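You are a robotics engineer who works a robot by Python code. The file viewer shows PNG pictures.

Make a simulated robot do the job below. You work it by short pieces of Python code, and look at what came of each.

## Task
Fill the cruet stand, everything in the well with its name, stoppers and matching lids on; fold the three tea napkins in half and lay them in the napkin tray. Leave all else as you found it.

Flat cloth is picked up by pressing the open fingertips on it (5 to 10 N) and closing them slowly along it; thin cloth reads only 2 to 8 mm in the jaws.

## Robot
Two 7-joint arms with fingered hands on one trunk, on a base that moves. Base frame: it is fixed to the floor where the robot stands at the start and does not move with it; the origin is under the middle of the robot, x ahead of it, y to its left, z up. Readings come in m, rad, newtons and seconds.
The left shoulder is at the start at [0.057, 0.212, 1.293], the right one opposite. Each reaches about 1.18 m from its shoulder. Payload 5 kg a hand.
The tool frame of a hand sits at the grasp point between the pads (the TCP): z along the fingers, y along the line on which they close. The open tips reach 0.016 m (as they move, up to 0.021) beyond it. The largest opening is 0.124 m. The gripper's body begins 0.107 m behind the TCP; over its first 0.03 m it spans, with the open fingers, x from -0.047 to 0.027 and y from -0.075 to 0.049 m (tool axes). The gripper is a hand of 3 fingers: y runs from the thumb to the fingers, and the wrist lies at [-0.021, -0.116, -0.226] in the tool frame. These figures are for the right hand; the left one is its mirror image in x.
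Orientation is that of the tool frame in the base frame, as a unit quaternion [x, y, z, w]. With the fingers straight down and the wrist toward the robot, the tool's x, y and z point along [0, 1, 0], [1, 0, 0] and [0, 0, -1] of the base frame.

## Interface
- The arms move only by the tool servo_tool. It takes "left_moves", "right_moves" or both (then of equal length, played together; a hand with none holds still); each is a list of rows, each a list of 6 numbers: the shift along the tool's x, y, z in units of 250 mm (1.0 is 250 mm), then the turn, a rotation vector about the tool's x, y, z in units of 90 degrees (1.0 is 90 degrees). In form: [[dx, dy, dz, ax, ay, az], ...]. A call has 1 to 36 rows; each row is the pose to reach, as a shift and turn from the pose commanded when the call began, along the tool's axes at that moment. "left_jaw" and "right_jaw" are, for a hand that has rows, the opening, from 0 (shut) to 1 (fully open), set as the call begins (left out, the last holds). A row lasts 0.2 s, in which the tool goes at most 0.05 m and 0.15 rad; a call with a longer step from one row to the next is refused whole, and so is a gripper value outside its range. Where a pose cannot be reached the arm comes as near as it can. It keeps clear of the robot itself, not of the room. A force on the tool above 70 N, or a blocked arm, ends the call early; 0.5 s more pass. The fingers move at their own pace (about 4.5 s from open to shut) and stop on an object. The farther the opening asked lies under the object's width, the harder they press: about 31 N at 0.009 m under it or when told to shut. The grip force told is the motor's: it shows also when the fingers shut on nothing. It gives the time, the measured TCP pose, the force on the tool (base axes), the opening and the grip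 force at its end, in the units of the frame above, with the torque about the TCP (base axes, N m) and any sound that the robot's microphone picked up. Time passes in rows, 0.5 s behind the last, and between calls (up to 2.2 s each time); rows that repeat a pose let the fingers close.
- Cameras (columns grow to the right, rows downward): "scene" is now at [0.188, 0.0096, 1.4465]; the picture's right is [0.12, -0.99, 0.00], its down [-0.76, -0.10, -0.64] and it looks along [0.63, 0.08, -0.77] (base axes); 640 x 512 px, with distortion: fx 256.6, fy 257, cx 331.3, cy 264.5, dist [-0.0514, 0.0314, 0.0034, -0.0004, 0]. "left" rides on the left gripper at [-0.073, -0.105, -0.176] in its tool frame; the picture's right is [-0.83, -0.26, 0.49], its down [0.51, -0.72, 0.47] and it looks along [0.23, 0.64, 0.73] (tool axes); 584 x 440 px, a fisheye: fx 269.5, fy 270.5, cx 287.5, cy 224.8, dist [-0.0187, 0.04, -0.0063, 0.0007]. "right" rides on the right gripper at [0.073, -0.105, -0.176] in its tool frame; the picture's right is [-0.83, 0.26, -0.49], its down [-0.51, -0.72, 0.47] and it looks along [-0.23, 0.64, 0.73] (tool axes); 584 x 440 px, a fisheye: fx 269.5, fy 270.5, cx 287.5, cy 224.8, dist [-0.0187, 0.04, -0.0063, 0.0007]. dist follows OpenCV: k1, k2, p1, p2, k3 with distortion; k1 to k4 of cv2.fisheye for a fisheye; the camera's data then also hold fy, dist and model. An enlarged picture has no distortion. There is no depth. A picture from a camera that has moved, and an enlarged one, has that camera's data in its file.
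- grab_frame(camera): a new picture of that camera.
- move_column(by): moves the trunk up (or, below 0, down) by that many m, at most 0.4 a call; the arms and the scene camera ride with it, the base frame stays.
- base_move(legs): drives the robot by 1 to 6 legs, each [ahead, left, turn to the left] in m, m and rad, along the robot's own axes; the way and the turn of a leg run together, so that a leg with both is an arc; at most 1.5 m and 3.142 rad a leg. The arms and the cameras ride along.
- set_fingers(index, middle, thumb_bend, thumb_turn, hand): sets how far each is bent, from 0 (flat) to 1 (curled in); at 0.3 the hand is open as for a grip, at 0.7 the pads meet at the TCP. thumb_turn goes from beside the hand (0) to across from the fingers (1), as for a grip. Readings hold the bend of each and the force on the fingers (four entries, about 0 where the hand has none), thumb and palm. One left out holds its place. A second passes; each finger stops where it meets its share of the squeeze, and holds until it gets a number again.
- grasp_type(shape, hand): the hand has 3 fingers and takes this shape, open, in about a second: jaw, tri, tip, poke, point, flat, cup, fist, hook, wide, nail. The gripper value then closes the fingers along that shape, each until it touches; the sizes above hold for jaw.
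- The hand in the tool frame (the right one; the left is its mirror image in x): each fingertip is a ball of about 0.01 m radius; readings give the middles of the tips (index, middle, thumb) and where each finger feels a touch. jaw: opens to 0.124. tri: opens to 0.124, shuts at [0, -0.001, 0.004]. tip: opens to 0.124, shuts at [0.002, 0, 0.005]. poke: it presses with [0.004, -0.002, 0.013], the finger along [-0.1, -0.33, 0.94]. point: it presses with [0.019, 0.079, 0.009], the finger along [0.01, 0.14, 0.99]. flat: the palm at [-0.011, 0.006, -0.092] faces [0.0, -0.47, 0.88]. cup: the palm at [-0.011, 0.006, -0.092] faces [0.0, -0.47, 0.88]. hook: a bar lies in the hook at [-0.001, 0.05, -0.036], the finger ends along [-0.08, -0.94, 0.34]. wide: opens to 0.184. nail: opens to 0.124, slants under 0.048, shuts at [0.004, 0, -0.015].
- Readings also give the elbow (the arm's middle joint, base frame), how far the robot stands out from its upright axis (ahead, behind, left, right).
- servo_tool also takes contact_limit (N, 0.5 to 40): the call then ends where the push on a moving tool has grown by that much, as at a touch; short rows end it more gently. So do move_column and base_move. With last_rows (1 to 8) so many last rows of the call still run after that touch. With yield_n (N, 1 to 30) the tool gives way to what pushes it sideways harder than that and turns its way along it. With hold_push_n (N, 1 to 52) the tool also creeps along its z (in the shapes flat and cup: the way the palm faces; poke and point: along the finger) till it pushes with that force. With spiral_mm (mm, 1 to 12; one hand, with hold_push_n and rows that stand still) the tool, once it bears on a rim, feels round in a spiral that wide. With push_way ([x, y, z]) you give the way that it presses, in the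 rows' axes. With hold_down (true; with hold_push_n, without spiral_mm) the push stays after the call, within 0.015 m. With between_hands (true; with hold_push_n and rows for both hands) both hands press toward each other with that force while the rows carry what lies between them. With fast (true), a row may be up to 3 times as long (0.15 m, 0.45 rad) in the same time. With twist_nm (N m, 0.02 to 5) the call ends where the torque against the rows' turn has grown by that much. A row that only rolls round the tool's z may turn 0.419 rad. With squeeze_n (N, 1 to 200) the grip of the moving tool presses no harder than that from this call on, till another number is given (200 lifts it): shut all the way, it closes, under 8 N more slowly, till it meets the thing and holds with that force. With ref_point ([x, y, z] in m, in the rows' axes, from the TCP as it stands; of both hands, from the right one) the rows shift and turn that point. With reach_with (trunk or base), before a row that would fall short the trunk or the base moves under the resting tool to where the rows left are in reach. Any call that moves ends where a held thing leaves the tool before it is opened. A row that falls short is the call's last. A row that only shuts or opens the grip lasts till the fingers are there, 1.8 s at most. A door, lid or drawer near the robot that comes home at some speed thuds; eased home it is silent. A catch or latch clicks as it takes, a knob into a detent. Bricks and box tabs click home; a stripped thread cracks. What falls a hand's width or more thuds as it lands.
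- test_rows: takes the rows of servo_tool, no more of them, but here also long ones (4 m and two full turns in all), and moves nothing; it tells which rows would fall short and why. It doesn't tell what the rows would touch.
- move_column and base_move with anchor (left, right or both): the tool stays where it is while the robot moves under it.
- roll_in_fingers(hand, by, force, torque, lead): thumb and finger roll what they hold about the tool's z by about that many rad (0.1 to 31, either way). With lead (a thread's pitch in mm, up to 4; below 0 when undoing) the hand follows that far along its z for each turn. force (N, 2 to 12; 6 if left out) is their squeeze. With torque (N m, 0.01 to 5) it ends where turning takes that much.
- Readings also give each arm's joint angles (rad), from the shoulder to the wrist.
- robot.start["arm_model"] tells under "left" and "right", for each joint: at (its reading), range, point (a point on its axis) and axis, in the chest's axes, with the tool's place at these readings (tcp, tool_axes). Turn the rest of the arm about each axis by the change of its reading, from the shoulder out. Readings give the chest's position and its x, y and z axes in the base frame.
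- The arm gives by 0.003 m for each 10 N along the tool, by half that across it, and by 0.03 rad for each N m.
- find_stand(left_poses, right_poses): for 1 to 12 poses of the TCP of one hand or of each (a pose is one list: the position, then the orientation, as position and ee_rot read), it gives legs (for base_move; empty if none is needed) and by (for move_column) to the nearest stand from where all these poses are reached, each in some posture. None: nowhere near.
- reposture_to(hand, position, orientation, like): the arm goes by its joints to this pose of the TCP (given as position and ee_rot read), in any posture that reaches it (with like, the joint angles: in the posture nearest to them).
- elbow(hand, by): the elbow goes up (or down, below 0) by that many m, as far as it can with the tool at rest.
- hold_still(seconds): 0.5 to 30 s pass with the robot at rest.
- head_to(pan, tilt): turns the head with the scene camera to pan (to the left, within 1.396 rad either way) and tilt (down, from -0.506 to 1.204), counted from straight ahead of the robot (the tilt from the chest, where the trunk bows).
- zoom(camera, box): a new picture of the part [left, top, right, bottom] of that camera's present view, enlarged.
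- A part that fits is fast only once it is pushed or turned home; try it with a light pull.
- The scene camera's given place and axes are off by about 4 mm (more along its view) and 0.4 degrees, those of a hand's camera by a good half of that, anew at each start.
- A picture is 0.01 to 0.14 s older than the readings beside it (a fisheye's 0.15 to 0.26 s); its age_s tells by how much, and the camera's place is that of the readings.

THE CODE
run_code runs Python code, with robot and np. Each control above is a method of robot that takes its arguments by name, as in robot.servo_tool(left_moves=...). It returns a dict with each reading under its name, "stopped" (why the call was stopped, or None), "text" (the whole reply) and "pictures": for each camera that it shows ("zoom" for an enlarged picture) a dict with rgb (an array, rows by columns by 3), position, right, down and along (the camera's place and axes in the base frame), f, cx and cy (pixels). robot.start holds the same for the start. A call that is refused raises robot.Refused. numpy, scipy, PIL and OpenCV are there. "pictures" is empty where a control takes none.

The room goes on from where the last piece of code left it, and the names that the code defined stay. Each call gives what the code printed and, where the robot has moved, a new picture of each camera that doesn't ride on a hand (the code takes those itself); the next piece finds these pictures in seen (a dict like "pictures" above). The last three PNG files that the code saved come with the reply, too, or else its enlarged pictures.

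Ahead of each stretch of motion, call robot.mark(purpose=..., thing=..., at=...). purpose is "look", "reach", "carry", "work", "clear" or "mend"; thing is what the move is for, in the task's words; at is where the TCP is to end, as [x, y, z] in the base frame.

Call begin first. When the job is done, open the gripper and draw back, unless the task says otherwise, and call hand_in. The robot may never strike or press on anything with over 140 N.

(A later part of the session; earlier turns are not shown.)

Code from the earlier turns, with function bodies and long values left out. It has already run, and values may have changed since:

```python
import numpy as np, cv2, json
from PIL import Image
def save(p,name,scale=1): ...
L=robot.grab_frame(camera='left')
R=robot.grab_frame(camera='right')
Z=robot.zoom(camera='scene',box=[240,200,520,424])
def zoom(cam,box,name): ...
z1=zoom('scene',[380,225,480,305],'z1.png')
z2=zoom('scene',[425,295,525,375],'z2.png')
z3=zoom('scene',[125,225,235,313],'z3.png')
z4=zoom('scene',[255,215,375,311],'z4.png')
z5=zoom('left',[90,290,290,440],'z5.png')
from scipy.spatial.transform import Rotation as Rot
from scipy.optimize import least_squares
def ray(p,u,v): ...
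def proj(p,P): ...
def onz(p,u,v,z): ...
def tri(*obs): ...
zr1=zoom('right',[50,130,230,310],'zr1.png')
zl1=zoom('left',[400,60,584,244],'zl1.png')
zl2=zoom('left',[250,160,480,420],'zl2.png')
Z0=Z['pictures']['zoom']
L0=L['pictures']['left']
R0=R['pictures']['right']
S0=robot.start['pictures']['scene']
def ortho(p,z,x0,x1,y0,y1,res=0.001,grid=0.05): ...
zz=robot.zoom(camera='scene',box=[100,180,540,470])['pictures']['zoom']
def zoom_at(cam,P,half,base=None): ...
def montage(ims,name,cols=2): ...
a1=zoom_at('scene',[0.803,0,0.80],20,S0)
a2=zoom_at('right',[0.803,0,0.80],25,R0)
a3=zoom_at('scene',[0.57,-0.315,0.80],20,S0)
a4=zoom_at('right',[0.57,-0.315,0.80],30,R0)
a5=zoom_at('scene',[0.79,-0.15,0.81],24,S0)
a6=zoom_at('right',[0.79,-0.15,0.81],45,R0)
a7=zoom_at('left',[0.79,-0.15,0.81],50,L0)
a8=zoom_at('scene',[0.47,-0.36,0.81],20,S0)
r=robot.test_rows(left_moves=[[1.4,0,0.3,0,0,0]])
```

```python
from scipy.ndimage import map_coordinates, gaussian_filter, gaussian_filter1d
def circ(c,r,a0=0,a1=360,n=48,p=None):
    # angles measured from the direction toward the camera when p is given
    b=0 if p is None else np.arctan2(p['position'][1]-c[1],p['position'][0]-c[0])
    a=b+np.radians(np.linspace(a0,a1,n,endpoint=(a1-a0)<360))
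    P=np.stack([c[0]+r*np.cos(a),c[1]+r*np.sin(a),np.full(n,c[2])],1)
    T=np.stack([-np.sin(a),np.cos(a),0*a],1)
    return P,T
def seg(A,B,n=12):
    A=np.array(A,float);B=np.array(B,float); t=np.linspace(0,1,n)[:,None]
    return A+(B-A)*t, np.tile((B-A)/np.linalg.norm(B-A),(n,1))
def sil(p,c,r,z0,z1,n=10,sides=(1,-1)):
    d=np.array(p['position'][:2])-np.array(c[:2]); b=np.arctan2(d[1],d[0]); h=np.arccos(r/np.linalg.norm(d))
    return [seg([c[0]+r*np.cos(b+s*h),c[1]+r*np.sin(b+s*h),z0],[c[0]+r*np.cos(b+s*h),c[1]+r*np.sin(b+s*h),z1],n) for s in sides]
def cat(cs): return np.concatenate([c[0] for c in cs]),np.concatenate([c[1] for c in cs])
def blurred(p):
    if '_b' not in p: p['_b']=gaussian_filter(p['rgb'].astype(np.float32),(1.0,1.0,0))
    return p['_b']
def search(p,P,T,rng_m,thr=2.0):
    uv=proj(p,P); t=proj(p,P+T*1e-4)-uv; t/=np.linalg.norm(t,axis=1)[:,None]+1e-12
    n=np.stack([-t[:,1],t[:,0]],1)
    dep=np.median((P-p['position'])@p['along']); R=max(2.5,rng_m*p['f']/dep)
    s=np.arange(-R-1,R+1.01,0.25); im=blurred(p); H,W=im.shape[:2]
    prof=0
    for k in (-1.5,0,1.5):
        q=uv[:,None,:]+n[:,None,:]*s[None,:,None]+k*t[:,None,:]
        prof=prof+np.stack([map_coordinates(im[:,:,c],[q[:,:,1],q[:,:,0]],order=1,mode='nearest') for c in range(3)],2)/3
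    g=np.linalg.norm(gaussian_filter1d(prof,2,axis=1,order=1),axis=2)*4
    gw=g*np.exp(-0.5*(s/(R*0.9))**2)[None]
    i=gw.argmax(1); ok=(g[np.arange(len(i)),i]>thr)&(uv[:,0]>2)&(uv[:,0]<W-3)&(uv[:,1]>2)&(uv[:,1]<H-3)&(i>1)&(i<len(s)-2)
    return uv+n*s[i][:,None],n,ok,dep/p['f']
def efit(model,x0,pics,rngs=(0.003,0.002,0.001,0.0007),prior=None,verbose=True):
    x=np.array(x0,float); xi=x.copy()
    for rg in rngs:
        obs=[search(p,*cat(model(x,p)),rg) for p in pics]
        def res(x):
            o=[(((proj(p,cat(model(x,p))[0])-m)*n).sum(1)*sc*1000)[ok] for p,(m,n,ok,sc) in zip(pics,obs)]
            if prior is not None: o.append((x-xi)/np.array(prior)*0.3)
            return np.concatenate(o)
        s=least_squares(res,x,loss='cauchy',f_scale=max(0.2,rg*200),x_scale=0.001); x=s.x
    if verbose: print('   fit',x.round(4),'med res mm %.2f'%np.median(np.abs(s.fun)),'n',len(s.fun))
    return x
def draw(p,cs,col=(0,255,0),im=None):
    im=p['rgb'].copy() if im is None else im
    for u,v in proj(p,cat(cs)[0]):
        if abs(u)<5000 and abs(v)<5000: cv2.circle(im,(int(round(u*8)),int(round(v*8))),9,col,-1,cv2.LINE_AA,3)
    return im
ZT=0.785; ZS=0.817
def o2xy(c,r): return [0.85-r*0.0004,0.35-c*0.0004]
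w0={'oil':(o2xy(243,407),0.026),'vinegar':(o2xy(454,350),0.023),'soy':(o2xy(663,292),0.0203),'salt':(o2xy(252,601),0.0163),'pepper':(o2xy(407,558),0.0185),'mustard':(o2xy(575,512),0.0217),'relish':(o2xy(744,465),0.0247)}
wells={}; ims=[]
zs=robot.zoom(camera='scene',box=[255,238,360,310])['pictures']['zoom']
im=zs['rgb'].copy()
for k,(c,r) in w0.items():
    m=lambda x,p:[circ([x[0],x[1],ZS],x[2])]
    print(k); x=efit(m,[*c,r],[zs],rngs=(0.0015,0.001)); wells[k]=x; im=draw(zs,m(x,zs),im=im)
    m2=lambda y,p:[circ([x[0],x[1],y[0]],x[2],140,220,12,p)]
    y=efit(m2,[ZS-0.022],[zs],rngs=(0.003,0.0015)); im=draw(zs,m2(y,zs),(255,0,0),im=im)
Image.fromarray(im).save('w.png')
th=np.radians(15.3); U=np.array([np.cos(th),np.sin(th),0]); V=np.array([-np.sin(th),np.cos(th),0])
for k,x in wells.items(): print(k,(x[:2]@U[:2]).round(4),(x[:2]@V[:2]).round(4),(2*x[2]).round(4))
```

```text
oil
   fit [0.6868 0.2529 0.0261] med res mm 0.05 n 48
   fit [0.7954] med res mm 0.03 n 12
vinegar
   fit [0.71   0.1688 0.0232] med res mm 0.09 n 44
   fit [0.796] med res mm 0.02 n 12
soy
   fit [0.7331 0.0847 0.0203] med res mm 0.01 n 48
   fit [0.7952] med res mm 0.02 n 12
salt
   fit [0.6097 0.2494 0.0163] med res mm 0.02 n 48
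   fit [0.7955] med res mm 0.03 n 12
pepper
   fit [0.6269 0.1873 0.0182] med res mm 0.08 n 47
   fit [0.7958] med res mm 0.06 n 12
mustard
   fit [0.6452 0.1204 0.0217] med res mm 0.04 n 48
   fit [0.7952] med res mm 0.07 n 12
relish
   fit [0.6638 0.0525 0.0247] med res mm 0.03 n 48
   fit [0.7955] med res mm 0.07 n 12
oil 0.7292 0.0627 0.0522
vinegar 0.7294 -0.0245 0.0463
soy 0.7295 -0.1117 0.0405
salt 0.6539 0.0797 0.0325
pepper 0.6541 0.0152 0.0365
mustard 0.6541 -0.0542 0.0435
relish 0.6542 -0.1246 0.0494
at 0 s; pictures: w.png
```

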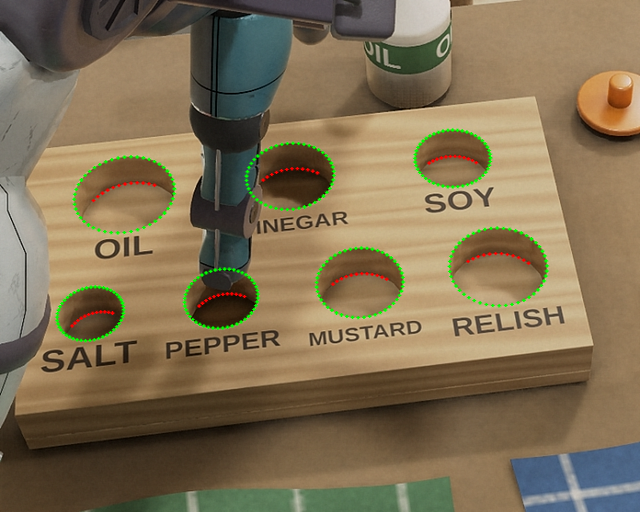

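```python
def m_bottle(x,p,zt=None):
    zt=ZT if zt is None else zt
    X,Y,R,zTop,ro,ri=x[:6]; c=[X,Y]
    return [circ([X,Y,zTop],ro,70,290,24,p),circ([X,Y,zTop],ri),circ([X,Y,zt+0.001],R-0.0005,-60,60,20,p)]+sil(p,c,R,zt+0.008,zt+0.055)+sil(p,c,ro,zTop-0.012,zTop-0.002,5)
def m_jar(x,p,zt=None):
    zt=ZT if zt is None else zt
    X,Y,R,zTop,ri=x[:5]; c=[X,Y]
    return [circ([X,Y,zTop],R,80,280,30,p),circ([X,Y,zTop],ri),circ([X,Y,zt+0.001],R-0.0005,-60,60,20,p)]+sil(p,c,R,zt+0.006,zTop-0.004)
objs={}; ims=[]
for k,x0 in {'soy':[0.6525,-0.127,0.018,0.884,0.0115,0.008],'vinegar':[0.6465,-0.278,0.021,0.892,0.0115,0.008],'oil':[0.814,0.1205,0.024,0.882,0.0115,0.008]}.items():
    p=zoom_at('scene',[x0[0],x0[1],0.835],24,S0); 
    o={'soy':(z1,133,290),'vinegar':(z1,484,325),'oil':(z4,353,50)}[k]
    x0[:2]=onz(*o,x0[3])[:2]
    x=efit(m_bottle,x0,[p],rngs=(0.003,0.002,0.0015,0.001)); objs[k]=x; ims.append(draw(p,m_bottle(x,p)))
c=onz(a8,960-640,813-584,0.831)
x=efit(m_jar,[c[0],c[1],0.0225,0.831,0.0195],[a8],rngs=(0.002,0.0015,0.001)); objs['relish']=x; ims.append(draw(a8,m_jar(x,a8)))
montage(ims,'m1.png')
def m_lid(x,p):
    X,Y,R,zd,rk,zk=x[:6]
    return [circ([X,Y,zd-0.001],R,100,260,24,p),circ([X,Y,zd-0.004],R,-70,70,24,p),circ([X,Y,zd],rk,-70,70,10,p),circ([X,Y,zk-0.0012],rk-0.0004,110,250,10,p)]+sil(p,[X,Y],rk,zd+0.003,zk-0.004,5)
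ims=[]
for k,p,uv,R in [('olid',a1,(327,261),0.0235),('ylid',a3,(325,830-584),0.0205)]:
    c=onz(p,*uv,0.796)
    x=efit(m_lid,[c[0],c[1],R,0.796,0.007,0.813],[p],rngs=(0.0015,0.001)); objs[k]=x; ims.append(draw(p,m_lid(x,p)))
def m_stop(x,p):
    X,Y,r,z0,z1=x[:5]
    return [circ([X,Y,z0+0.001],r-0.0003,-70,70,14,p),circ([X,Y,z1-0.0015],r-0.001,110,250,14,p)]+sil(p,[X,Y],r,z0+0.003,z1-0.004,6)
for k,uv in [('s3',(278,105)),('s2',(324,213)),('s1',(375,331))]:
    c=onz(a5,*uv,0.824)
    x=efit(m_stop,[c[0],c[1],0.013,0.805,0.824],[a5],rngs=(0.0015,0.001)); objs[k]=x
im=None
for k in ('s1','s2','s3'): im=draw(a5,m_stop(objs[k],a5),im=im)
ims.append(im)
def m_shaker(x,p,zt=None):
    zt=ZT if zt is None else zt
    X,Y,R,zTop=x[:4]
    return [circ([X,Y,zt+0.001],R-0.0005,-60,60,20,p),circ([X,Y,zTop-0.005],R-0.002,130,230,12,p)]+sil(p,[X,Y],R,zt+0.006,zTop-0.015)
p=zoom_at('scene',[0.733,-0.257,0.815],20,S0); c=onz(z1,378,230,0.85)
x=efit(m_shaker,[c[0],c[1],0.014,0.85],[p],rngs=(0.003,0.0015,0.001)); objs['salt']=x; ims.append(draw(p,m_shaker(x,p)))
montage(ims,'m2.png')
```

```text
fit [ 0.6566 -0.1308  0.0191  0.8818  0.0118  0.0086] med res mm 0.02 n 122
   fit [ 0.6533 -0.2814  0.0217  0.8843  0.0117  0.0086] med res mm 0.05 n 121
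   fit [0.8185 0.1219 0.0246 0.8826 0.0117 0.0086] med res mm 0.02 n 119
   fit [ 0.4661 -0.3479  0.0234  0.8345  0.0203] med res mm 0.04 n 118
   fit [ 0.7815 -0.0013  0.023   0.8227  0.0066  0.8383] med res mm 0.05 n 78
   fit [ 0.6064 -0.3454  0.0231  0.7411  0.0072  0.7585] med res mm 0.06 n 76
   fit [ 1.0513 -0.1851  0.0162  0.6012  0.6284] med res mm 0.05 n 40
   fit [ 2.2107 -0.5246  0.041  -0.6876 -0.6245] med res mm 0.18 n 40
   fit [ 3.1794 -0.9158  0.0659 -1.9775 -1.8815] med res mm 0.09 n 40
   fit [ 0.736  -0.259   0.015   0.8492] med res mm 0.09 n 52
at 0 s; pictures: m1.png, m2.png
```

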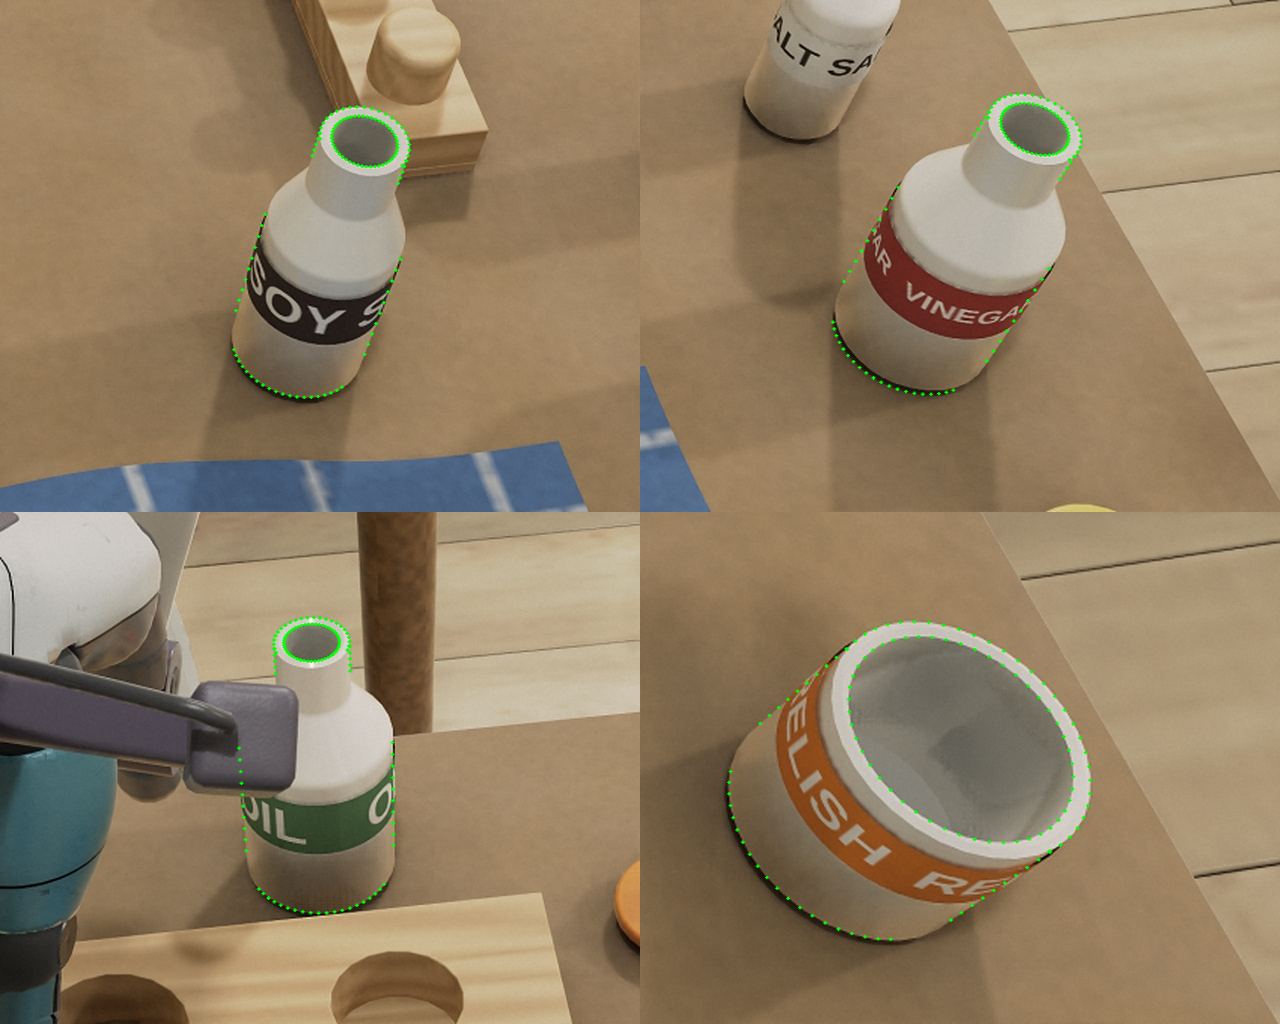

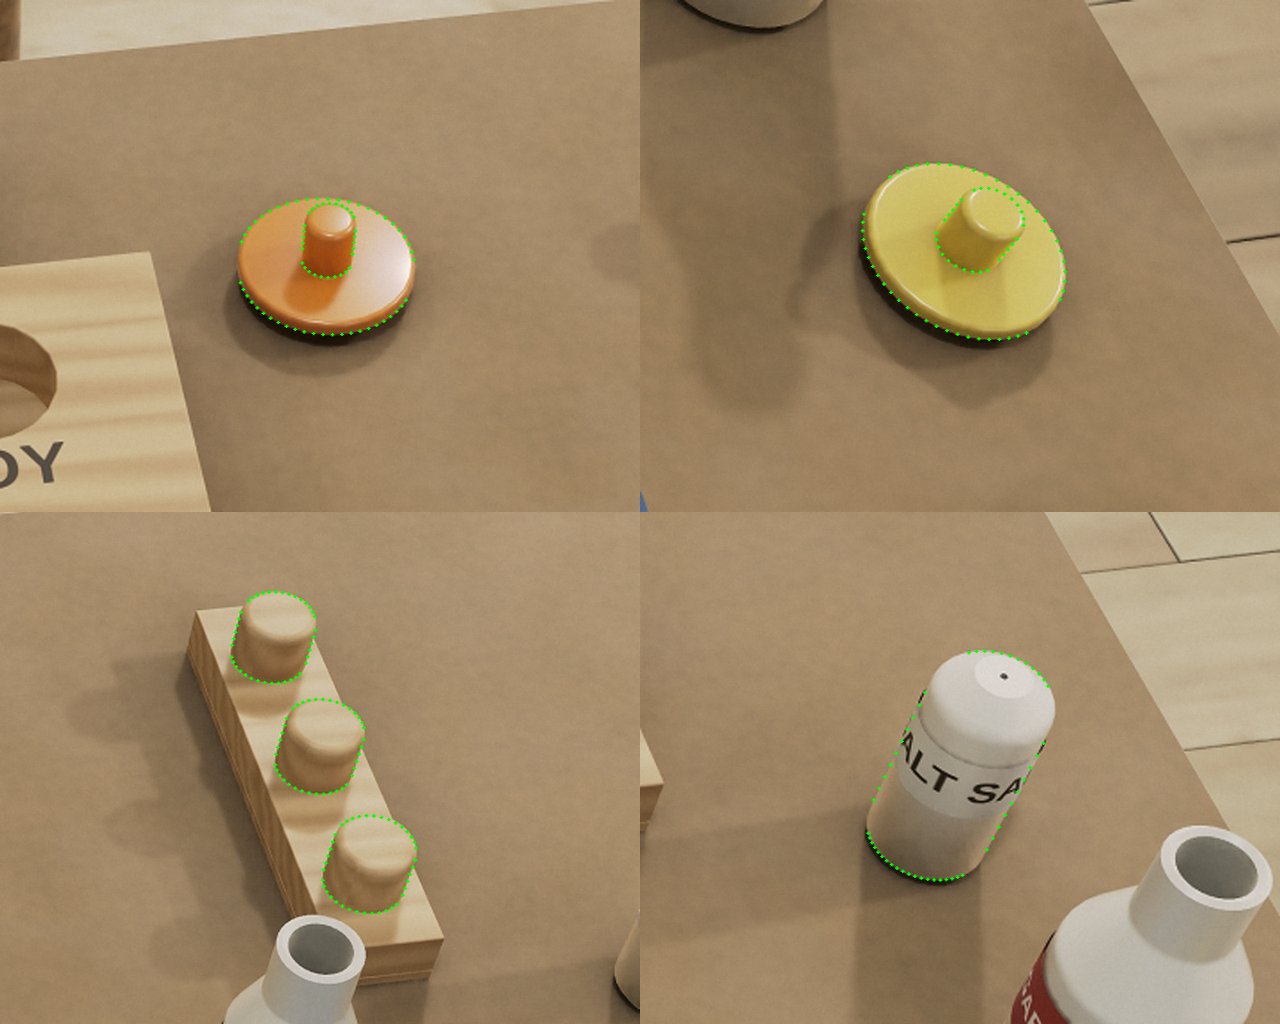

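```python
for k,p,uv,R in [('olid',a1,(327,261),0.0235),('ylid',a3,(325,830-584),0.0205)]:
    c=onz(p,*uv,0.795)
    objs[k]=efit(m_lid,[c[0],c[1],R,0.795,0.007,0.812],[p],rngs=(0.0015,0.001),prior=[1,1,1,1e-5,1,1])
for k,uv in [('s3',(278,105)),('s2',(324,213)),('s1',(375,331))]:
    c=onz(a5,*uv,0.824)
    objs[k]=efit(m_stop,[c[0],c[1],0.013,0.804,0.824],[a5],rngs=(0.0015,0.001),prior=[1,1,1,1e-5,1])
# rack height
print('rack',onz(a5,430,467,ZT), [ (z,onz(a5,443,428,z)) for z in (0.801,0.803,0.805)])
print('stand h',onz(zs,588,381,ZT),[(z,onz(zs,593,345,z)) for z in (0.815,0.817)])
print('mustard',tri((z3,410,123),(z5,283,183))[0], onz(z3,410,123,0.835), onz(z3,272,188,ZT), onz(z3,221,117,0.855))
AM=robot.start['arm_model']
def fk(hand,q,st):
    m=AM[hand]; Rm=np.eye(3); t=np.zeros(3); pts=[]
    for i in range(7):
        p=np.array(m['point'][i]); a=np.array(m['axis'][i]); a=a/np.linalg.norm(a)
        pts.append(Rm@p+t)
        Ri=Rot.from_rotvec(a*(q[i]-m['at'][i])).as_matrix()
        t=Rm@(p-Ri@p)+t; Rm=Rm@Ri
    tcp=Rm@np.array(m['tcp'])+t; Rt=Rm@np.array(m['tool_axes']).T
    C=np.array(st['chest axes']).T; c=np.array(st['chest position'])
    return C@tcp+c, C@Rt, np.array([C@p+c for p in pts])
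def Rdown(yaw_deg,pitch=0,roll=0):
    # yaw about base z; pitch about tool x, roll about tool y
    R0_=np.array([[0,1,0],[1,0,0],[0,0,-1.]]).T
    return Rot.from_euler('z',yaw_deg,degrees=True).as_matrix()@R0_@Rot.from_euler('XY',[pitch,roll],degrees=True).as_matrix()
def ik(hand,P,Rm,q0,st,elbow_z=None):
    rg=np.array(AM[hand]['range'])
    def res(q):
        p,R_,pts=fk(hand,q,st)
        o=[(p-P)*100,Rot.from_matrix(R_@Rm.T).as_rotvec()*30,(q-q0)*0.02]
        if elbow_z is not None: o.append([(pts[3][2]-elbow_z)*3])
        return np.concatenate(o)
    s=least_squares(res,np.clip(q0,rg[:,0]+1e-3,rg[:,1]-1e-3),bounds=(rg[:,0],rg[:,1]))
    p,R_,pts=fk(hand,s.x,st)
    return s.x,np.linalg.norm(p-P),pts
st=robot.start
for hand,poses in [('left',[([0.68,0.53,0.83],15),([0.68,0.53,0.83],-10),([0.645,0.12,0.84],15),([0.645,0.12,0.84],-10),([0.82,0.12,0.87],-10),([0.39,0.25,0.8],15),([0.3,0.52,0.8],15)]),
                   ('right',[([0.466,-0.348,0.83],15),([0.466,-0.348,0.83],40),([0.664,0.05,0.84],15),([0.664,0.05,0.84],40),([0.61,0.25,0.85],40),([0.8,-0.15,0.82],75),([0.69,0.25,0.91],75),([0.5,-0.21,0.8],15),([0.63,0.36,0.82],15),([0.355,0.325,0.8],15)])]:
    for P,yw in poses:
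        for ez in (None,1.05):
            q,e,pts=ik(hand,np.array(P),Rdown(yw),np.array(st[hand+'_joint angles']),st,ez)
            print(hand,P,yw,ez,q.round(2),round(e,4),'elbow',pts[3].round(2))
```

```text
fit [ 0.8077 -0.0018  0.0241  0.795   0.0069  0.8115] med res mm 0.04 n 84
   fit [ 0.5746 -0.3184  0.0213  0.795   0.0067  0.8109] med res mm 0.06 n 82
   fit [ 0.8438 -0.1383  0.0124  0.804   0.8256] med res mm 0.04 n 45
   fit [ 0.7961 -0.151   0.0124  0.804   0.826 ] med res mm 0.04 n 45
   fit [ 0.7483 -0.1638  0.0124  0.804   0.8257] med res mm 0.05 n 45
rack [ 0.729  -0.1877  0.785 ] [(0.801, array([ 0.7318, -0.188 ,  0.801 ])), (0.803, array([ 0.7301, -0.1874,  0.803 ])), (0.805, array([ 0.7284, -0.1868,  0.805 ]))]
stand h [0.6214 0.0016 0.785 ] [(0.815, array([0.6228, 0.001 , 0.815 ])), (0.817, array([0.6214, 0.0011, 0.817 ]))]
mustard [0.7198 0.5404 0.8125] [0.7182 0.5345 0.835 ] [0.6988 0.6356 0.785 ] [0.6921 0.6265 0.855 ]
left [0.68, 0.53, 0.83] 15 None [ 0.52  0.61  0.16  1.77  0.48 -1.33  0.23] 0.0 elbow [0.14 0.49 0.91]
left [0.68, 0.53, 0.83] 15 1.05 [ 0.54  1.03 -0.24  1.77  0.67 -1.08  0.64] 0.0 elbow [0.13 0.62 1.05]
left [0.68, 0.53, 0.83] -10 None [ 0.54  0.63  0.21  1.67  0.79 -1.32 -0.28] 0.0 elbow [0.15 0.5  0.92]
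left [0.68, 0.53, 0.83] -10 1.05 [ 0.53  1.03 -0.17  1.67  1.04 -0.98  0.  ] 0.0 elbow [0.13 0.62 1.05]
left [0.645, 0.12, 0.84] 15 None [ 0.64  0.27 -0.44  2.07 -0.07 -1.69  0.71] 0.0 elbow [0.2  0.33 0.85]
left [0.645, 0.12, 0.84] 15 1.05 [ 1.21  0.75 -1.22  2.07  0.38 -1.57  1.44] 0.0 elbow [0.34 0.51 1.05]
left [0.645, 0.12, 0.84] -10 None [ 0.64  0.38 -0.4   2.07  0.26 -1.51  0.38] 0.0 elbow [0.2  0.37 0.87]
left [0.645, 0.12, 0.84] -10 1.05 [ 1.14  0.82 -1.12  2.07  0.49 -1.27  0.99] 0.0 elbow [0.31 0.54 1.05]
left [0.82, 0.12, 0.87] -10 None [ 0.96  0.26 -0.39  1.63  0.31 -1.43  0.25] 0.0 elbow [0.34 0.32 0.92]
left [0.82, 0.12, 0.87] -10 1.05 [ 1.27  0.61 -1.    1.63  0.63 -1.2   0.69] 0.0 elbow [0.39 0.46 1.05]
left [0.39, 0.25, 0.8] 15 None [-0.05 -0.24  0.2   2.51 -0.09 -1.39 -0.08] 0.009 elbow [-0.11  0.1   0.86]
left [0.39, 0.25, 0.8] 15 1.05 [ 0.27  1.08 -0.68  2.51  0.03 -1.44  1.39] 0.009 elbow [0.06 0.62 1.05]
left [0.3, 0.52, 0.8] 15 None [-0.26  0.19  0.8   2.35  0.69 -1.27 -0.14] 0.0 elbow [-0.2   0.33  0.91]
left [0.3, 0.52, 0.8] 15 1.05 [-0.6   0.54  0.67  2.35  0.65 -0.95  0.31] 0.0 elbow [-0.26  0.48  1.05]
right [0.466, -0.348, 0.83] 15 None [ 0.46  1.53 -0.73  2.34 -2.67  0.7  -2.14] 0.0 elbow [ 0.09 -0.69  1.25]
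right [0.466, -0.348, 0.83] 15 1.05 [-0.08  1.    0.1   2.34 -2.45  1.02 -2.77] 0.0 elbow [-0.03 -0.62  1.05]
right [0.466, -0.348, 0.83] 40 None [ 0.52  1.54 -0.75  2.23 -2.1   0.48 -2.99] 0.0 elbow [ 0.09 -0.69  1.26]
right [0.466, -0.348, 0.83] 40 1.05 [ 0.28  1.53 -0.5   2.24 -2.09  0.49 -3.  ] 0.0004 elbow [ 0.08 -0.69  1.25]
right [0.664, 0.05, 0.84] 15 None [ 1.    0.38 -0.93  1.91 -2.84  1.47 -2.38] 0.0 elbow [ 0.34 -0.36  0.93]
right [0.664, 0.05, 0.84] 15 1.05 [ 1.34  0.52 -1.34  1.91 -2.67  1.33 -2.04] 0.0 elbow [ 0.41 -0.42  1.05]
right [0.664, 0.05, 0.84] 40 None [ 1.04  0.45 -0.92  1.87 -2.53  1.27 -2.82] 0.0 elbow [ 0.34 -0.39  0.95]
right [0.664, 0.05, 0.84] 40 1.05 [ 1.31  0.57 -1.28  1.87 -2.43  1.09 -2.57] 0.0 elbow [ 0.4  -0.44  1.05]
right [0.61, 0.25, 0.85] 40 None [ 1.09  0.11 -1.09  1.76 -2.75  1.38 -2.62] 0.0 elbow [ 0.38 -0.23  0.94]
right [0.61, 0.25, 0.85] 40 1.05 [ 1.41  0.21 -1.44  1.76 -2.57  1.22 -2.3 ] 0.0 elbow [ 0.46 -0.28  1.05]
right [0.8, -0.15, 0.82] 75 None [ 2.11  0.49 -2.57  1.33 -2.86 -0.48 -1.92] 0.0107 elbow [ 0.49 -0.42  1.33]
right [0.8, -0.15, 0.82] 75 1.05 [ 2.11  0.49 -2.57  1.33 -2.86 -0.48 -1.92] 0.0109 elbow [ 0.49 -0.42  1.33]
right [0.69, 0.25, 0.91] 75 None [ 2.05  0.14 -2.04  1.52 -1.57  0.48 -3.  ] 0.0062 elbow [ 0.53 -0.25  1.32]
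right [0.69, 0.25, 0.91] 75 1.05 [ 2.02  0.15 -2.    1.52 -1.6   0.51 -3.  ] 0.0063 elbow [ 0.53 -0.25  1.31]
right [0.5, -0.21, 0.8] 15 None [ 0.47  1.   -0.62  2.32 -2.74  1.15 -2.39] 0.0 elbow [ 0.11 -0.6   1.02]
right [0.5, -0.21, 0.8] 15 1.05 [ 0.58  1.06 -0.76  2.32 -2.75  1.11 -2.29] 0.0 elbow [ 0.13 -0.62  1.05]
right [0.63, 0.36, 0.82] 15 None [ 1.29 -0.11 -1.37  1.43 -2.86  1.44 -1.98] 0.0 elbow [ 0.43 -0.12  1.01]
right [0.63, 0.36, 0.82] 15 1.05 [ 1.41 -0.1  -1.51  1.43 -2.74  1.4  -1.86] 0.0 elbow [ 0.46 -0.13  1.05]
right [0.355, 0.325, 0.8] 15 None [ 1.31 -0.1  -1.79  1.92 -2.86  1.79 -1.45] 0.0 elbow [ 0.43 -0.13  1.  ]
right [0.355, 0.325, 0.8] 15 1.05 [ 1.43 -0.13 -1.87  1.92 -2.75  1.74 -1.32] 0.0 elbow [ 0.46 -0.11  1.05]
at 0 s; pictures: none, as the robot has not moved
```

```python
c1=robot.zoom(camera='scene',box=[50,170,250,330])['pictures']['zoom']
c2=robot.zoom(camera='scene',box=[230,150,380,270])['pictures']['zoom']
Rp=robot.grab_frame(camera='right')['pictures']['right']
c3=robot.zoom(camera='right',box=[0,0,170,170])['pictures']['zoom']
c4=robot.zoom(camera='left',box=[180,110,340,270])['pictures']['zoom']
montage([c1,c2,c3,c4],'m1.png')
```

```text
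at 0 s; pictures: m1.png
```

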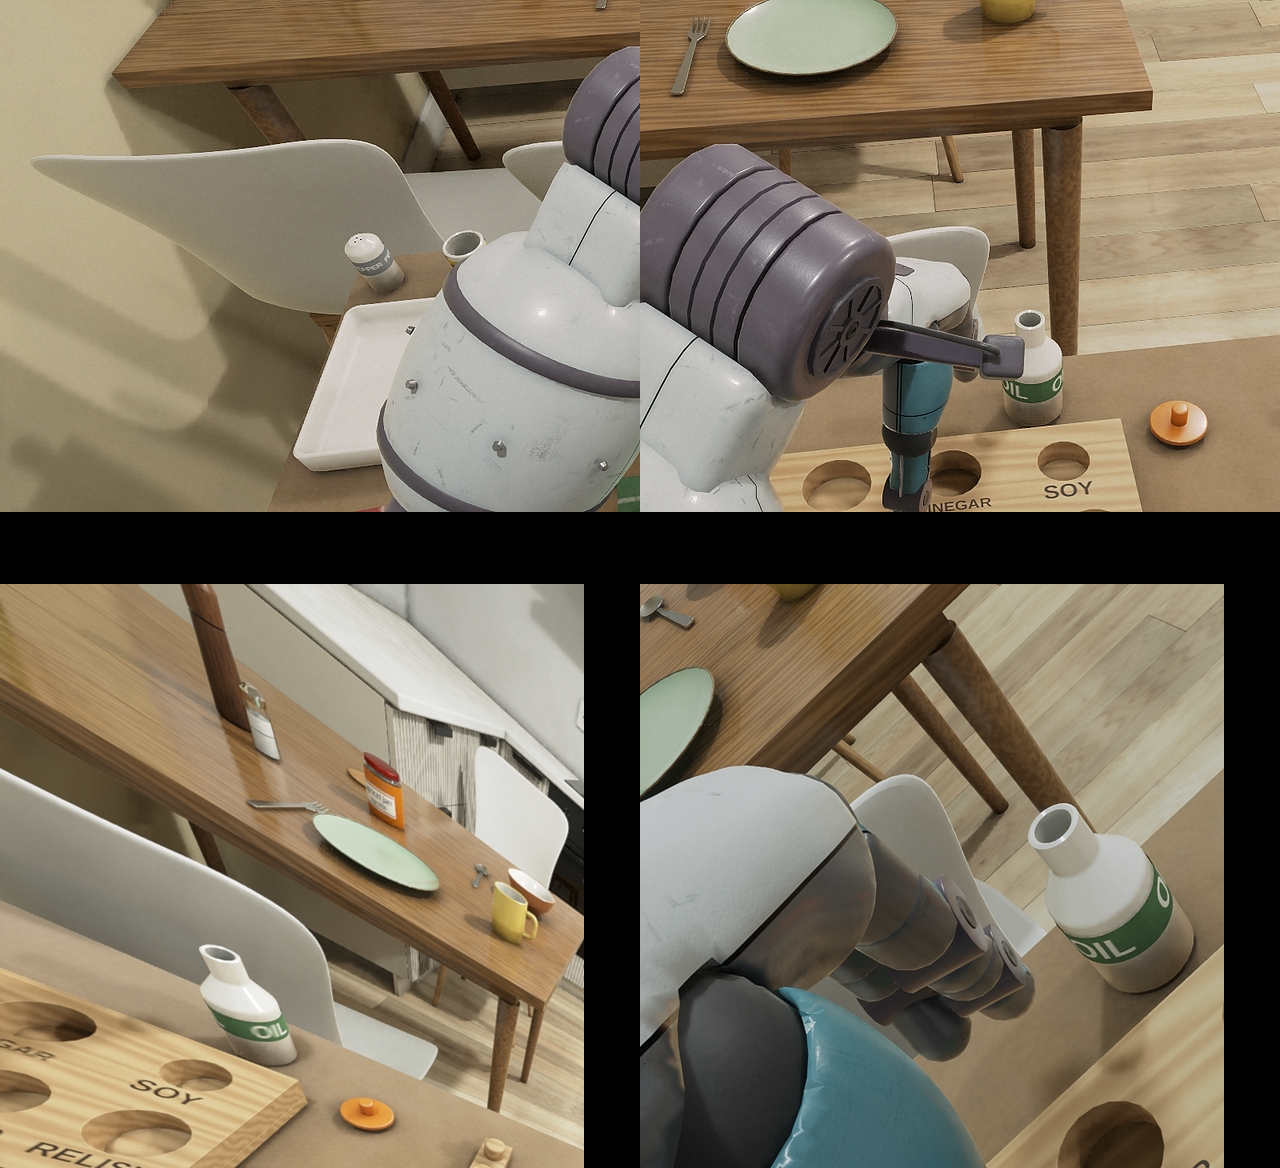

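```python
print('chair',tri((c2,335,230),(c3,300,346),(c4,265,192)))
from scipy.spatial.transform import Slerp
ST=dict(robot.start); CMD={}
def meas(h): return np.array(ST[h+'_position'],float), Rot.from_quat(ST[h+'_ee_rot']).as_matrix()
for h in ('left','right'): CMD[h]=meas(h)
LOG=[]
def upd(r):
    for k,v in r.items():
        if k!='pictures': ST[k]=v
    LOG.append(r.get('text','')); return r
def show(h,r=None):
    P,Rm=meas(h)
    print(h,'t',ST['time'],'P',P,'cmd-P',(CMD[h][0]-P)*1000,'ang err %.2f'%np.degrees(Rot.from_matrix(CMD[h][1]@Rm.T).magnitude()),'F',ST[h+'_wrist_force'],'w',ST[h+'_gripper_width'],'gf',ST[h+'_grasp_force'],'elbow',ST[h+'_elbow'],'q',np.round(ST[h+'_joint angles'],2),'stopped:',ST.get('stopped'))
    if r is not None:
        ex={k:v for k,v in r.items() if k not in robot.start and k!='pictures'}
        if ex: print('   extra',ex)
def rows_for(h,poses):
    P0,R0_=CMD[h]
    return [[*(R0_.T@(np.array(P)-P0)/0.25),*(Rot.from_matrix(R0_.T@Rm).as_rotvec()/(np.pi/2))] for P,Rm in poses]
def dense(pts,blend):
    pts=[np.array(p,float) for p in pts]; out=[pts[0]]
    for i in range(1,len(pts)-1):
        a,b,c=pts[i-1],pts[i],pts[i+1]; la,lc=np.linalg.norm(b-a),np.linalg.norm(c-b)
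        if la<1e-6 or lc<1e-6: continue
        A=b+(a-b)/la*min(blend,la*(0.5 if i>1 else 0.8)); C=b+(c-b)/lc*min(blend,lc*(0.5 if i<len(pts)-2 else 0.8))
        for t in np.linspace(0,1,15): out.append((1-t)**2*A+2*t*(1-t)*b+t*t*C)
    out.append(pts[-1]); return np.array(out)
def plan(h,wps,Rend=None,step=0.04,blend=0.05,n=None,rwin=(0,1),nmin=2):
    P0,R0_=CMD[h]; Rend=R0_ if Rend is None else Rend
    D=dense([P0]+list(wps),blend); s=np.r_[0,np.cumsum(np.linalg.norm(np.diff(D,axis=0),axis=1))]; Ltot=s[-1]
    ang=Rot.from_matrix(R0_.T@Rend).magnitude()
    if n is None: n=max(nmin,int(np.ceil(max(Ltot/step,ang/(rwin[1]-rwin[0])/0.12)))+2)
    w=np.minimum(np.minimum(np.arange(1,n+1),np.arange(n,0,-1))/3.0,1.0); f=np.cumsum(w)/w.sum()
    sl=Slerp([0,1],Rot.from_matrix([R0_,Rend]))
    return [(np.array([np.interp(x*Ltot,s,D[:,k]) for k in range(3)]),sl(float(np.clip((x-rwin[0])/(rwin[1]-rwin[0]),0,1))).as_matrix()) for x in f]
def run(poses,jaw=None,quiet=False,**kw):
    # poses: {hand:[(P,R),...]}, jaw: {hand: metres}
    a={}
    for h,ps in poses.items():
        a[h+'_moves']=[[float(v) for v in r] for r in rows_for(h,ps)]
        if jaw and jaw.get(h) is not None: a[h+'_jaw']=float(np.clip(jaw[h]/0.124,0,1))
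    r=upd(robot.servo_tool(**a,**kw))
    for h,ps in poses.items():
        CMD[h]=(np.array(ps[-1][0],float),ps[-1][1])
        if not quiet: show(h,r)
        if r.get('stopped') or 'hold_push_n' in kw or np.linalg.norm(CMD[h][0]-meas(h)[0])>0.006: CMD[h]=meas(h)
    return r
def go(h,wps,Rend=None,jaw=None,step=0.04,blend=0.05,n=None,rwin=(0,1),hold=0,test=True,**kw):
    ps=plan(h,wps,Rend,step,blend,n,rwin); ps+= [ps[-1]]*hold
    if test:
        t=robot.test_rows(**{h+'_moves':[[float(v) for v in r] for r in rows_for(h,ps)]})
        if 'every row is in reach' not in t['text']: raise RuntimeError(t['text'])
    return run({h:ps},{h:jaw},**kw)
def mark(p,t,at): robot.mark(purpose=p,thing=t,at=[float(round(v,4)) for v in at])
tgt=[0.718,0.531,0.915]
mark('reach','mustard jar',tgt)
r=upd(robot.elbow(hand='left',by=0.16)); show('left',r)
r=go('left',[[0.68,0.36,0.95],tgt],Rdown(-10),jaw=0.07,blend=0.15)
print(r['text'])
```

```text
chair (array([0.9523, 0.1916, 0.8527]), [0.0073, 0.0071, 0.0008])
left t 1.8 P [0.6366 0.1566 0.9338] cmd-P [0.2 0.  0.5] ang err 0.36 F [0.4, 0.3, 0.0] w 0.1235 gf 0.1 elbow [0.294, 0.5391, 1.035] q [ 1.06  0.81 -0.83  2.2   0.53 -1.56  1.  ] stopped: None
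left t 4.5 P [0.7188 0.5306 0.9153] cmd-P [-0.8  0.4 -0.3] ang err 0.27 F [0.4, 0.3, 0.2] w 0.0713 gf 0.0 elbow [0.1749, 0.658, 1.163] q [ 0.96  1.24 -0.65  1.65  1.22 -0.91  0.13] stopped: None
   extra {"left joints allow a turn about the tool's z of": [2.967, -2.793]}
time: 4.5
left_position: [0.7188, 0.5306, 0.9153]
left_ee_rot: [0.765, 0.643, -0.002, -0.001]
left_wrist_force: [0.4, 0.3, 0.2]
left_ft_torque: [-0.03, 0.08, -0.04]
left_gripper_width: 0.0713
left_grasp_force: 0.0
left_shape: jaw
left_bend: [0.47, 0.47, 0.46, 1.0]
left_finger forces: [0.0, 0.1, 0.0, 0.1, 0.1, 0.1]
left_fingertips: [[-0.0077, 0.045, 0.0054], [0.015, 0.0447, 0.005], [0.0002, -0.0457, 0.0044]]
left_joint angles: [0.955, 1.244, -0.646, 1.653, 1.218, -0.906, 0.129]
left_elbow: [0.1749, 0.658, 1.163]
right_position: [0.6561, -0.3491, 0.9851]
right_ee_rot: [0.705, 0.709, -0.003, -0.002]
right_wrist_force: [0.1, 0.1, 0.1]
right_ft_torque: [-0.02, 0.03, 0.0]
right_gripper_width: 0.1238
right_grasp_force: 0.1
right_shape: jaw
right_bend: [0.3, 0.3, 0.3, 0.97]
right_finger forces: [0.1, 0.0, 0.0, 0.0, 0.0, 0.1]
right_fingertips: [[0.0092, 0.0715, 0.004], [-0.0162, 0.0723, 0.0044], [-0.0009, -0.0719, 0.0028]]
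right_joint angles: [0.86, 1.066, -0.435, 2.112, -2.323, 1.377, -2.456]
right_elbow: [0.198, -0.623, 1.092]
left joints allow a turn about the tool's z of: [2.967, -2.793]
trunk travel left (down, up): [-0.483, 0.081]
robot x, y, heading: [0.0021, -0.0018, 0.001]
stands out: [0.81, 0.26, 0.74, 0.72]
chest position: [0.0383, 0.0004, 1.301]
chest axes: [[0.9275, -0.0001, -0.3737], [0.0, 1.0, -0.0001], [0.3737, 0.0001, 0.9275]]
head pan, tilt: [0.124, 0.88]
at 5 s; pictures: scene
```

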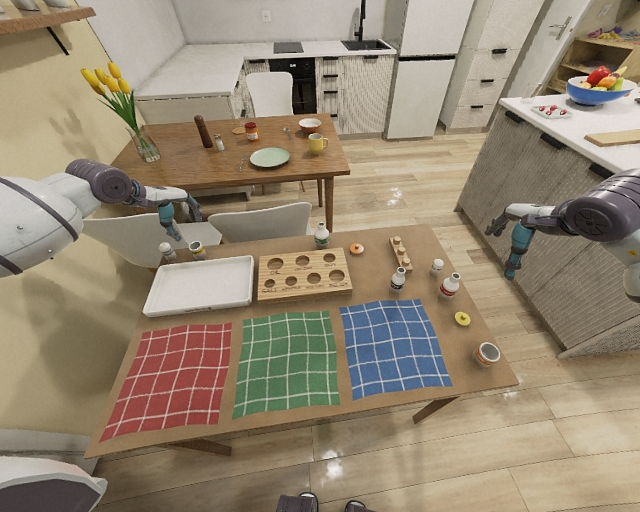

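```python
S1=seen['scene']
pm=zoom_at('scene',[0.718,0.535,0.81],20,S1); pp=zoom_at('scene',[0.698,0.634,0.815],20,S1)
x=efit(m_jar,[0.718,0.5345,0.0203,0.835,0.0172],[pm],rngs=(0.003,0.0015,0.001)); objs['mustard']=x
y=efit(m_shaker,[0.6988,0.6356,0.0168,0.85],[pp],rngs=(0.003,0.0015,0.001)); objs['pepper']=y
Lp=robot.grab_frame(camera='left')['pictures']['left']
hm=zoom_at('left',[0.718,0.535,0.81],50,Lp)
montage([draw(pm,m_jar(x,pm)),draw(pp,m_shaker(y,pp)),Lp,draw(hm,m_jar(x,hm))],'m1.png')
zt=robot.zoom(camera='scene',box=[80,230,280,450])['pictures']['zoom']
Image.fromarray(ortho(zt,0.785,0.12,0.8,0.2,0.72,0.0007)).save('o.png')
```

```text
fit [0.717  0.535  0.0202 0.835  0.0172] med res mm 0.07 n 118
   fit [0.6963 0.6322 0.0167 0.85  ] med res mm 0.18 n 52
at 5 s; pictures: m1.png, o.png
```

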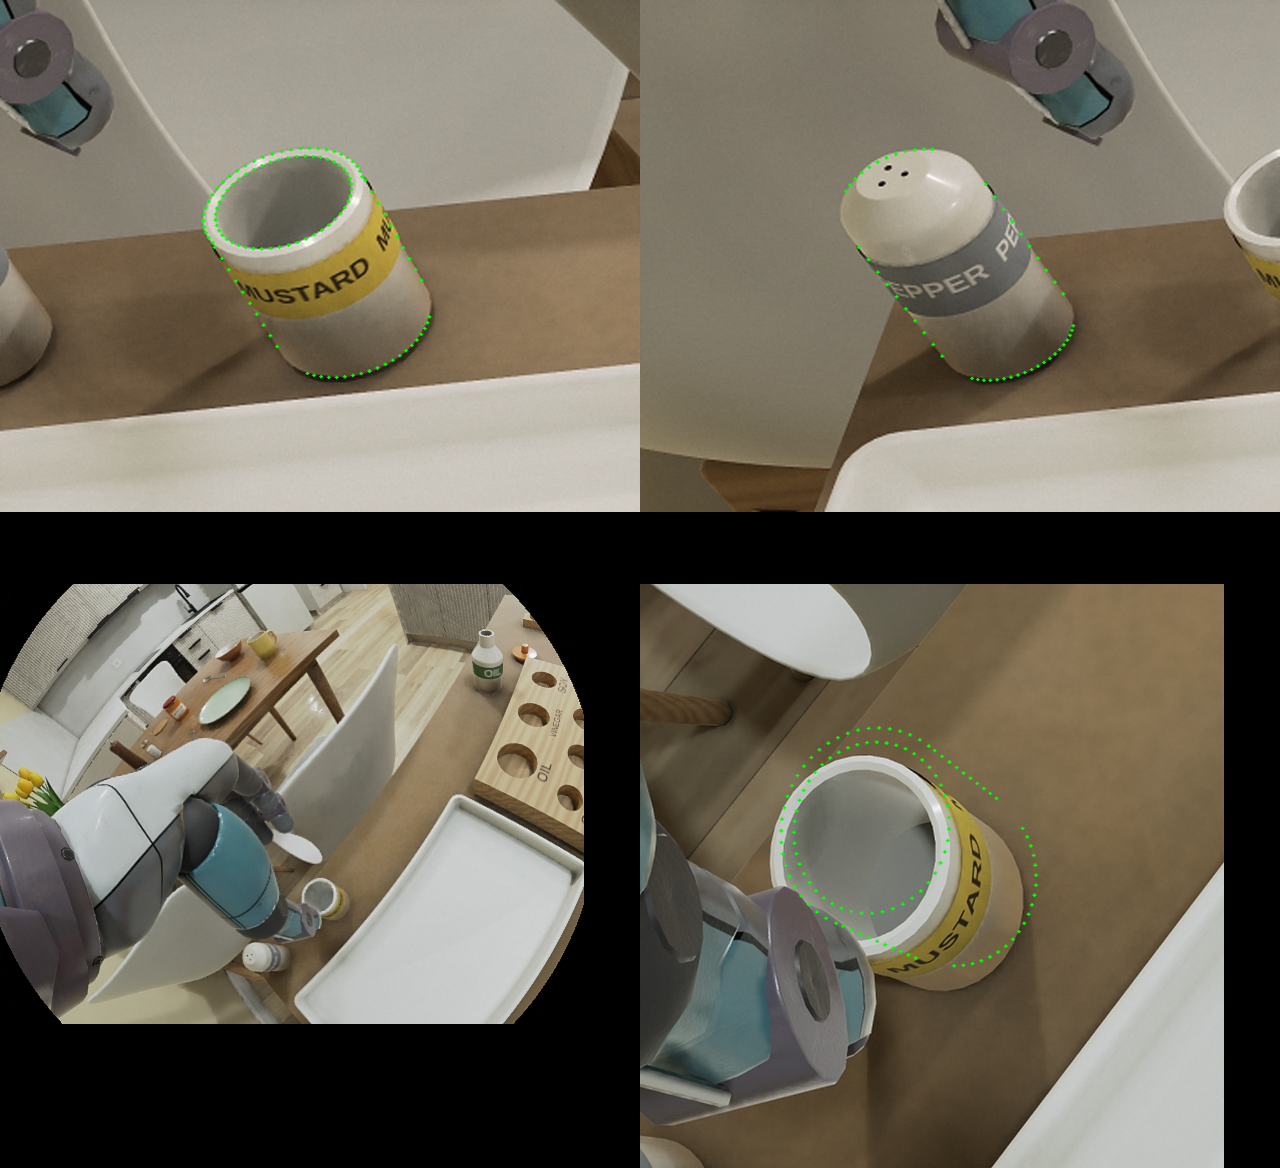

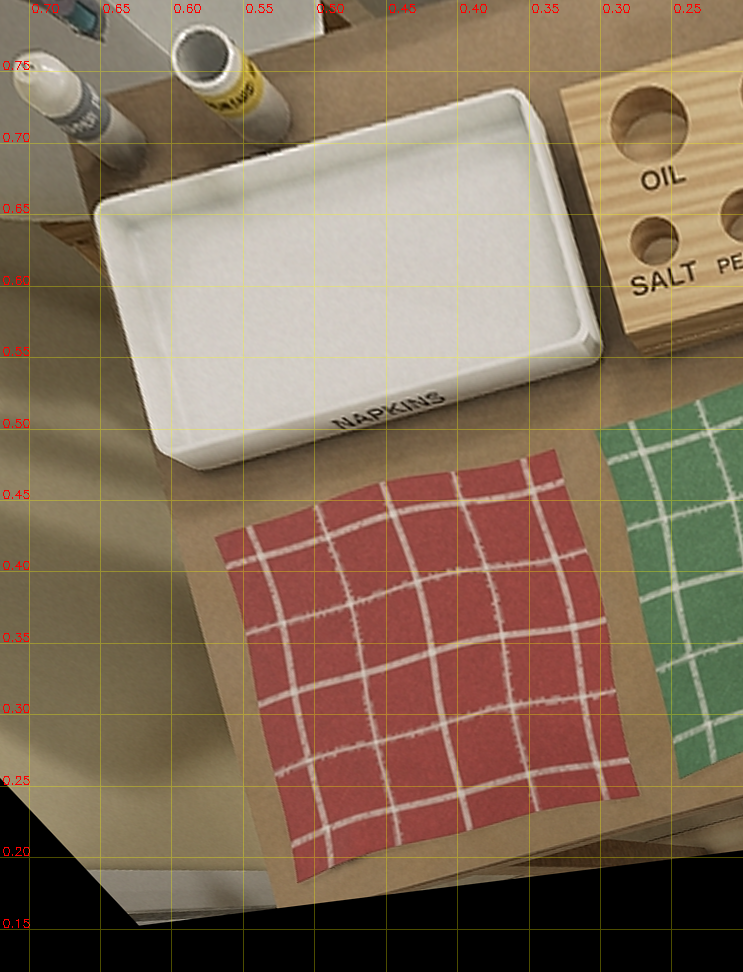

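```python
DIM={'mustard':dict(kind='jar',R=0.0202,H=0.05,ri=0.0172),'relish':dict(kind='jar',R=0.0233,H=0.05,ri=0.0202),
     'soy':dict(kind='bottle',R=0.0189,H=0.097),'vinegar':dict(kind='bottle',R=0.0217,H=0.098),'oil':dict(kind='bottle',R=0.0246,H=0.0976),
     'salt':dict(kind='shaker',R=0.0148,H=0.065),'pepper':dict(kind='shaker',R=0.0168,H=0.065),
     'olid':dict(kind='lid',R=0.0241),'ylid':dict(kind='lid',R=0.0212),'stop':dict(kind='stop',R=0.0124)}
def local_curves(name,p,parts=None):
    d=DIM[name]; R=d['R']; k=d['kind']; O=[0,0]
    if k=='jar':
        H=d['H']; C={'top':[circ([0,0,H],R,80,280,30,p),circ([0,0,H],d['ri'])],'bot':[circ([0,0,0.001],R-0.0005,-70,70,24,p)],'side':sil(p,O,R,0.004,0.024)+sil(p,O,R,0.044,0.048,3)}
    elif k=='bottle':
        H=d['H']; C={'top':[circ([0,0,H],0.0117,80,280,24,p),circ([0,0,H],0.0086)],'bot':[circ([0,0,0.001],R-0.0005,-70,70,24,p)],'side':sil(p,O,R,0.004,0.03)+sil(p,O,R+0.0002,0.034,0.058),'neck':sil(p,O,0.0117,H-0.012,H-0.002,5)}
    elif k=='shaker':
        H=d['H']; C={'bot':[circ([0,0,0.001],R-0.0005,-70,70,24,p)],'side':sil(p,O,R,0.004,0.052,20)}
    elif k=='lid':  # origin: top face of the disc
        C={'disc':[circ([0,0,-0.001],R,100,260,24,p),circ([0,0,-0.004],R,-80,80,30,p)],'knob':[circ([0,0,0],0.0068,-70,70,10,p),circ([0,0,0.015],0.0064,110,250,10,p)]+sil(p,O,0.0068,0.003,0.012,5)}
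    elif k=='stop': # origin: underside of the head
        C={'head':[circ([0,0,0.001],R-0.0003,-70,70,16,p),circ([0,0,0.0203],R-0.001,110,250,16,p)]+sil(p,O,R,0.003,0.018,8)}
    return [c for kk,v in C.items() if parts is None or kk in parts for c in v]
def posed(name,x,p,parts=None):
    c=np.array(x[:3]); Rm=Rot.from_rotvec([x[3],x[4],0]).as_matrix() if len(x)>=5 else np.eye(3)
    q={'position':Rm.T@(np.array(p['position'])-c)}
    return [(P@Rm.T+c,T@Rm.T) for P,T in local_curves(name,q,parts)]
def coarse(model,x0,p,span=0.008,stepm=0.001):
    # grid search across the line of sight on edge strength
    im=gaussian_filter(p['rgb'].astype(np.float32),(2,2,0)); gy,gx=np.gradient(im,axis=(0,1))
    x0=np.array(x0,float); P,T=cat(model(x0,p)); d=x0[:3]-p['position']; d/=np.linalg.norm(d)
    e1=np.cross(d,[0,0,1.]); e1/=np.linalg.norm(e1); e2=np.cross(d,e1)
    uv=proj(p,P); t=proj(p,P+T*1e-4)-uv; t/=np.linalg.norm(t,axis=1)[:,None]; n=np.stack([-t[:,1],t[:,0]],1)
    best=(-1,None); H,W=im.shape[:2]
    for a in np.arange(-span,span+1e-9,stepm/2):
        for b in np.arange(-span,span+1e-9,stepm/2):
            q=np.round(proj(p,P+a*e1+b*e2)).astype(int); u=np.clip(q[:,0],0,W-1); v=np.clip(q[:,1],0,H-1)
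            s=np.minimum(np.linalg.norm(gx[v,u]*n[:,:1]+gy[v,u]*n[:,1:],axis=1),8).sum()
            if s>best[0]: best=(s,a*e1+b*e2)
    x0[:3]+=best[1]; return x0
def locate(name,x0,p,parts=None,span=0.008,prior=None,rngs=(0.0015,0.001,0.0006,0.0005)):
    m=lambda x,p:posed(name,x,p,parts)
    x=coarse(m,x0,p,span) if span else np.array(x0,float)
    x=efit(m,x,[p],rngs=rngs,prior=prior if prior is not None else [0.01]*3+[0.05]*(len(x)-3))
    return x,draw(p,m(x,p))
x,im=locate('mustard',[0.717,0.535,0.785],hm)
hp=zoom_at('left',[0.694,0.633,0.81],45,Lp)
y,im2=locate('pepper',[0.6963+x[0]-0.717,0.6322+x[1]-0.535,x[2]],hp,span=0.003)
montage([im,im2],'m1.png')
```

```text
fit [0.7156 0.5412 0.7809] med res mm 0.05 n 123
   fit [0.6938 0.6376 0.7824] med res mm 0.07 n 67
at 5 s; pictures: m1.png
```

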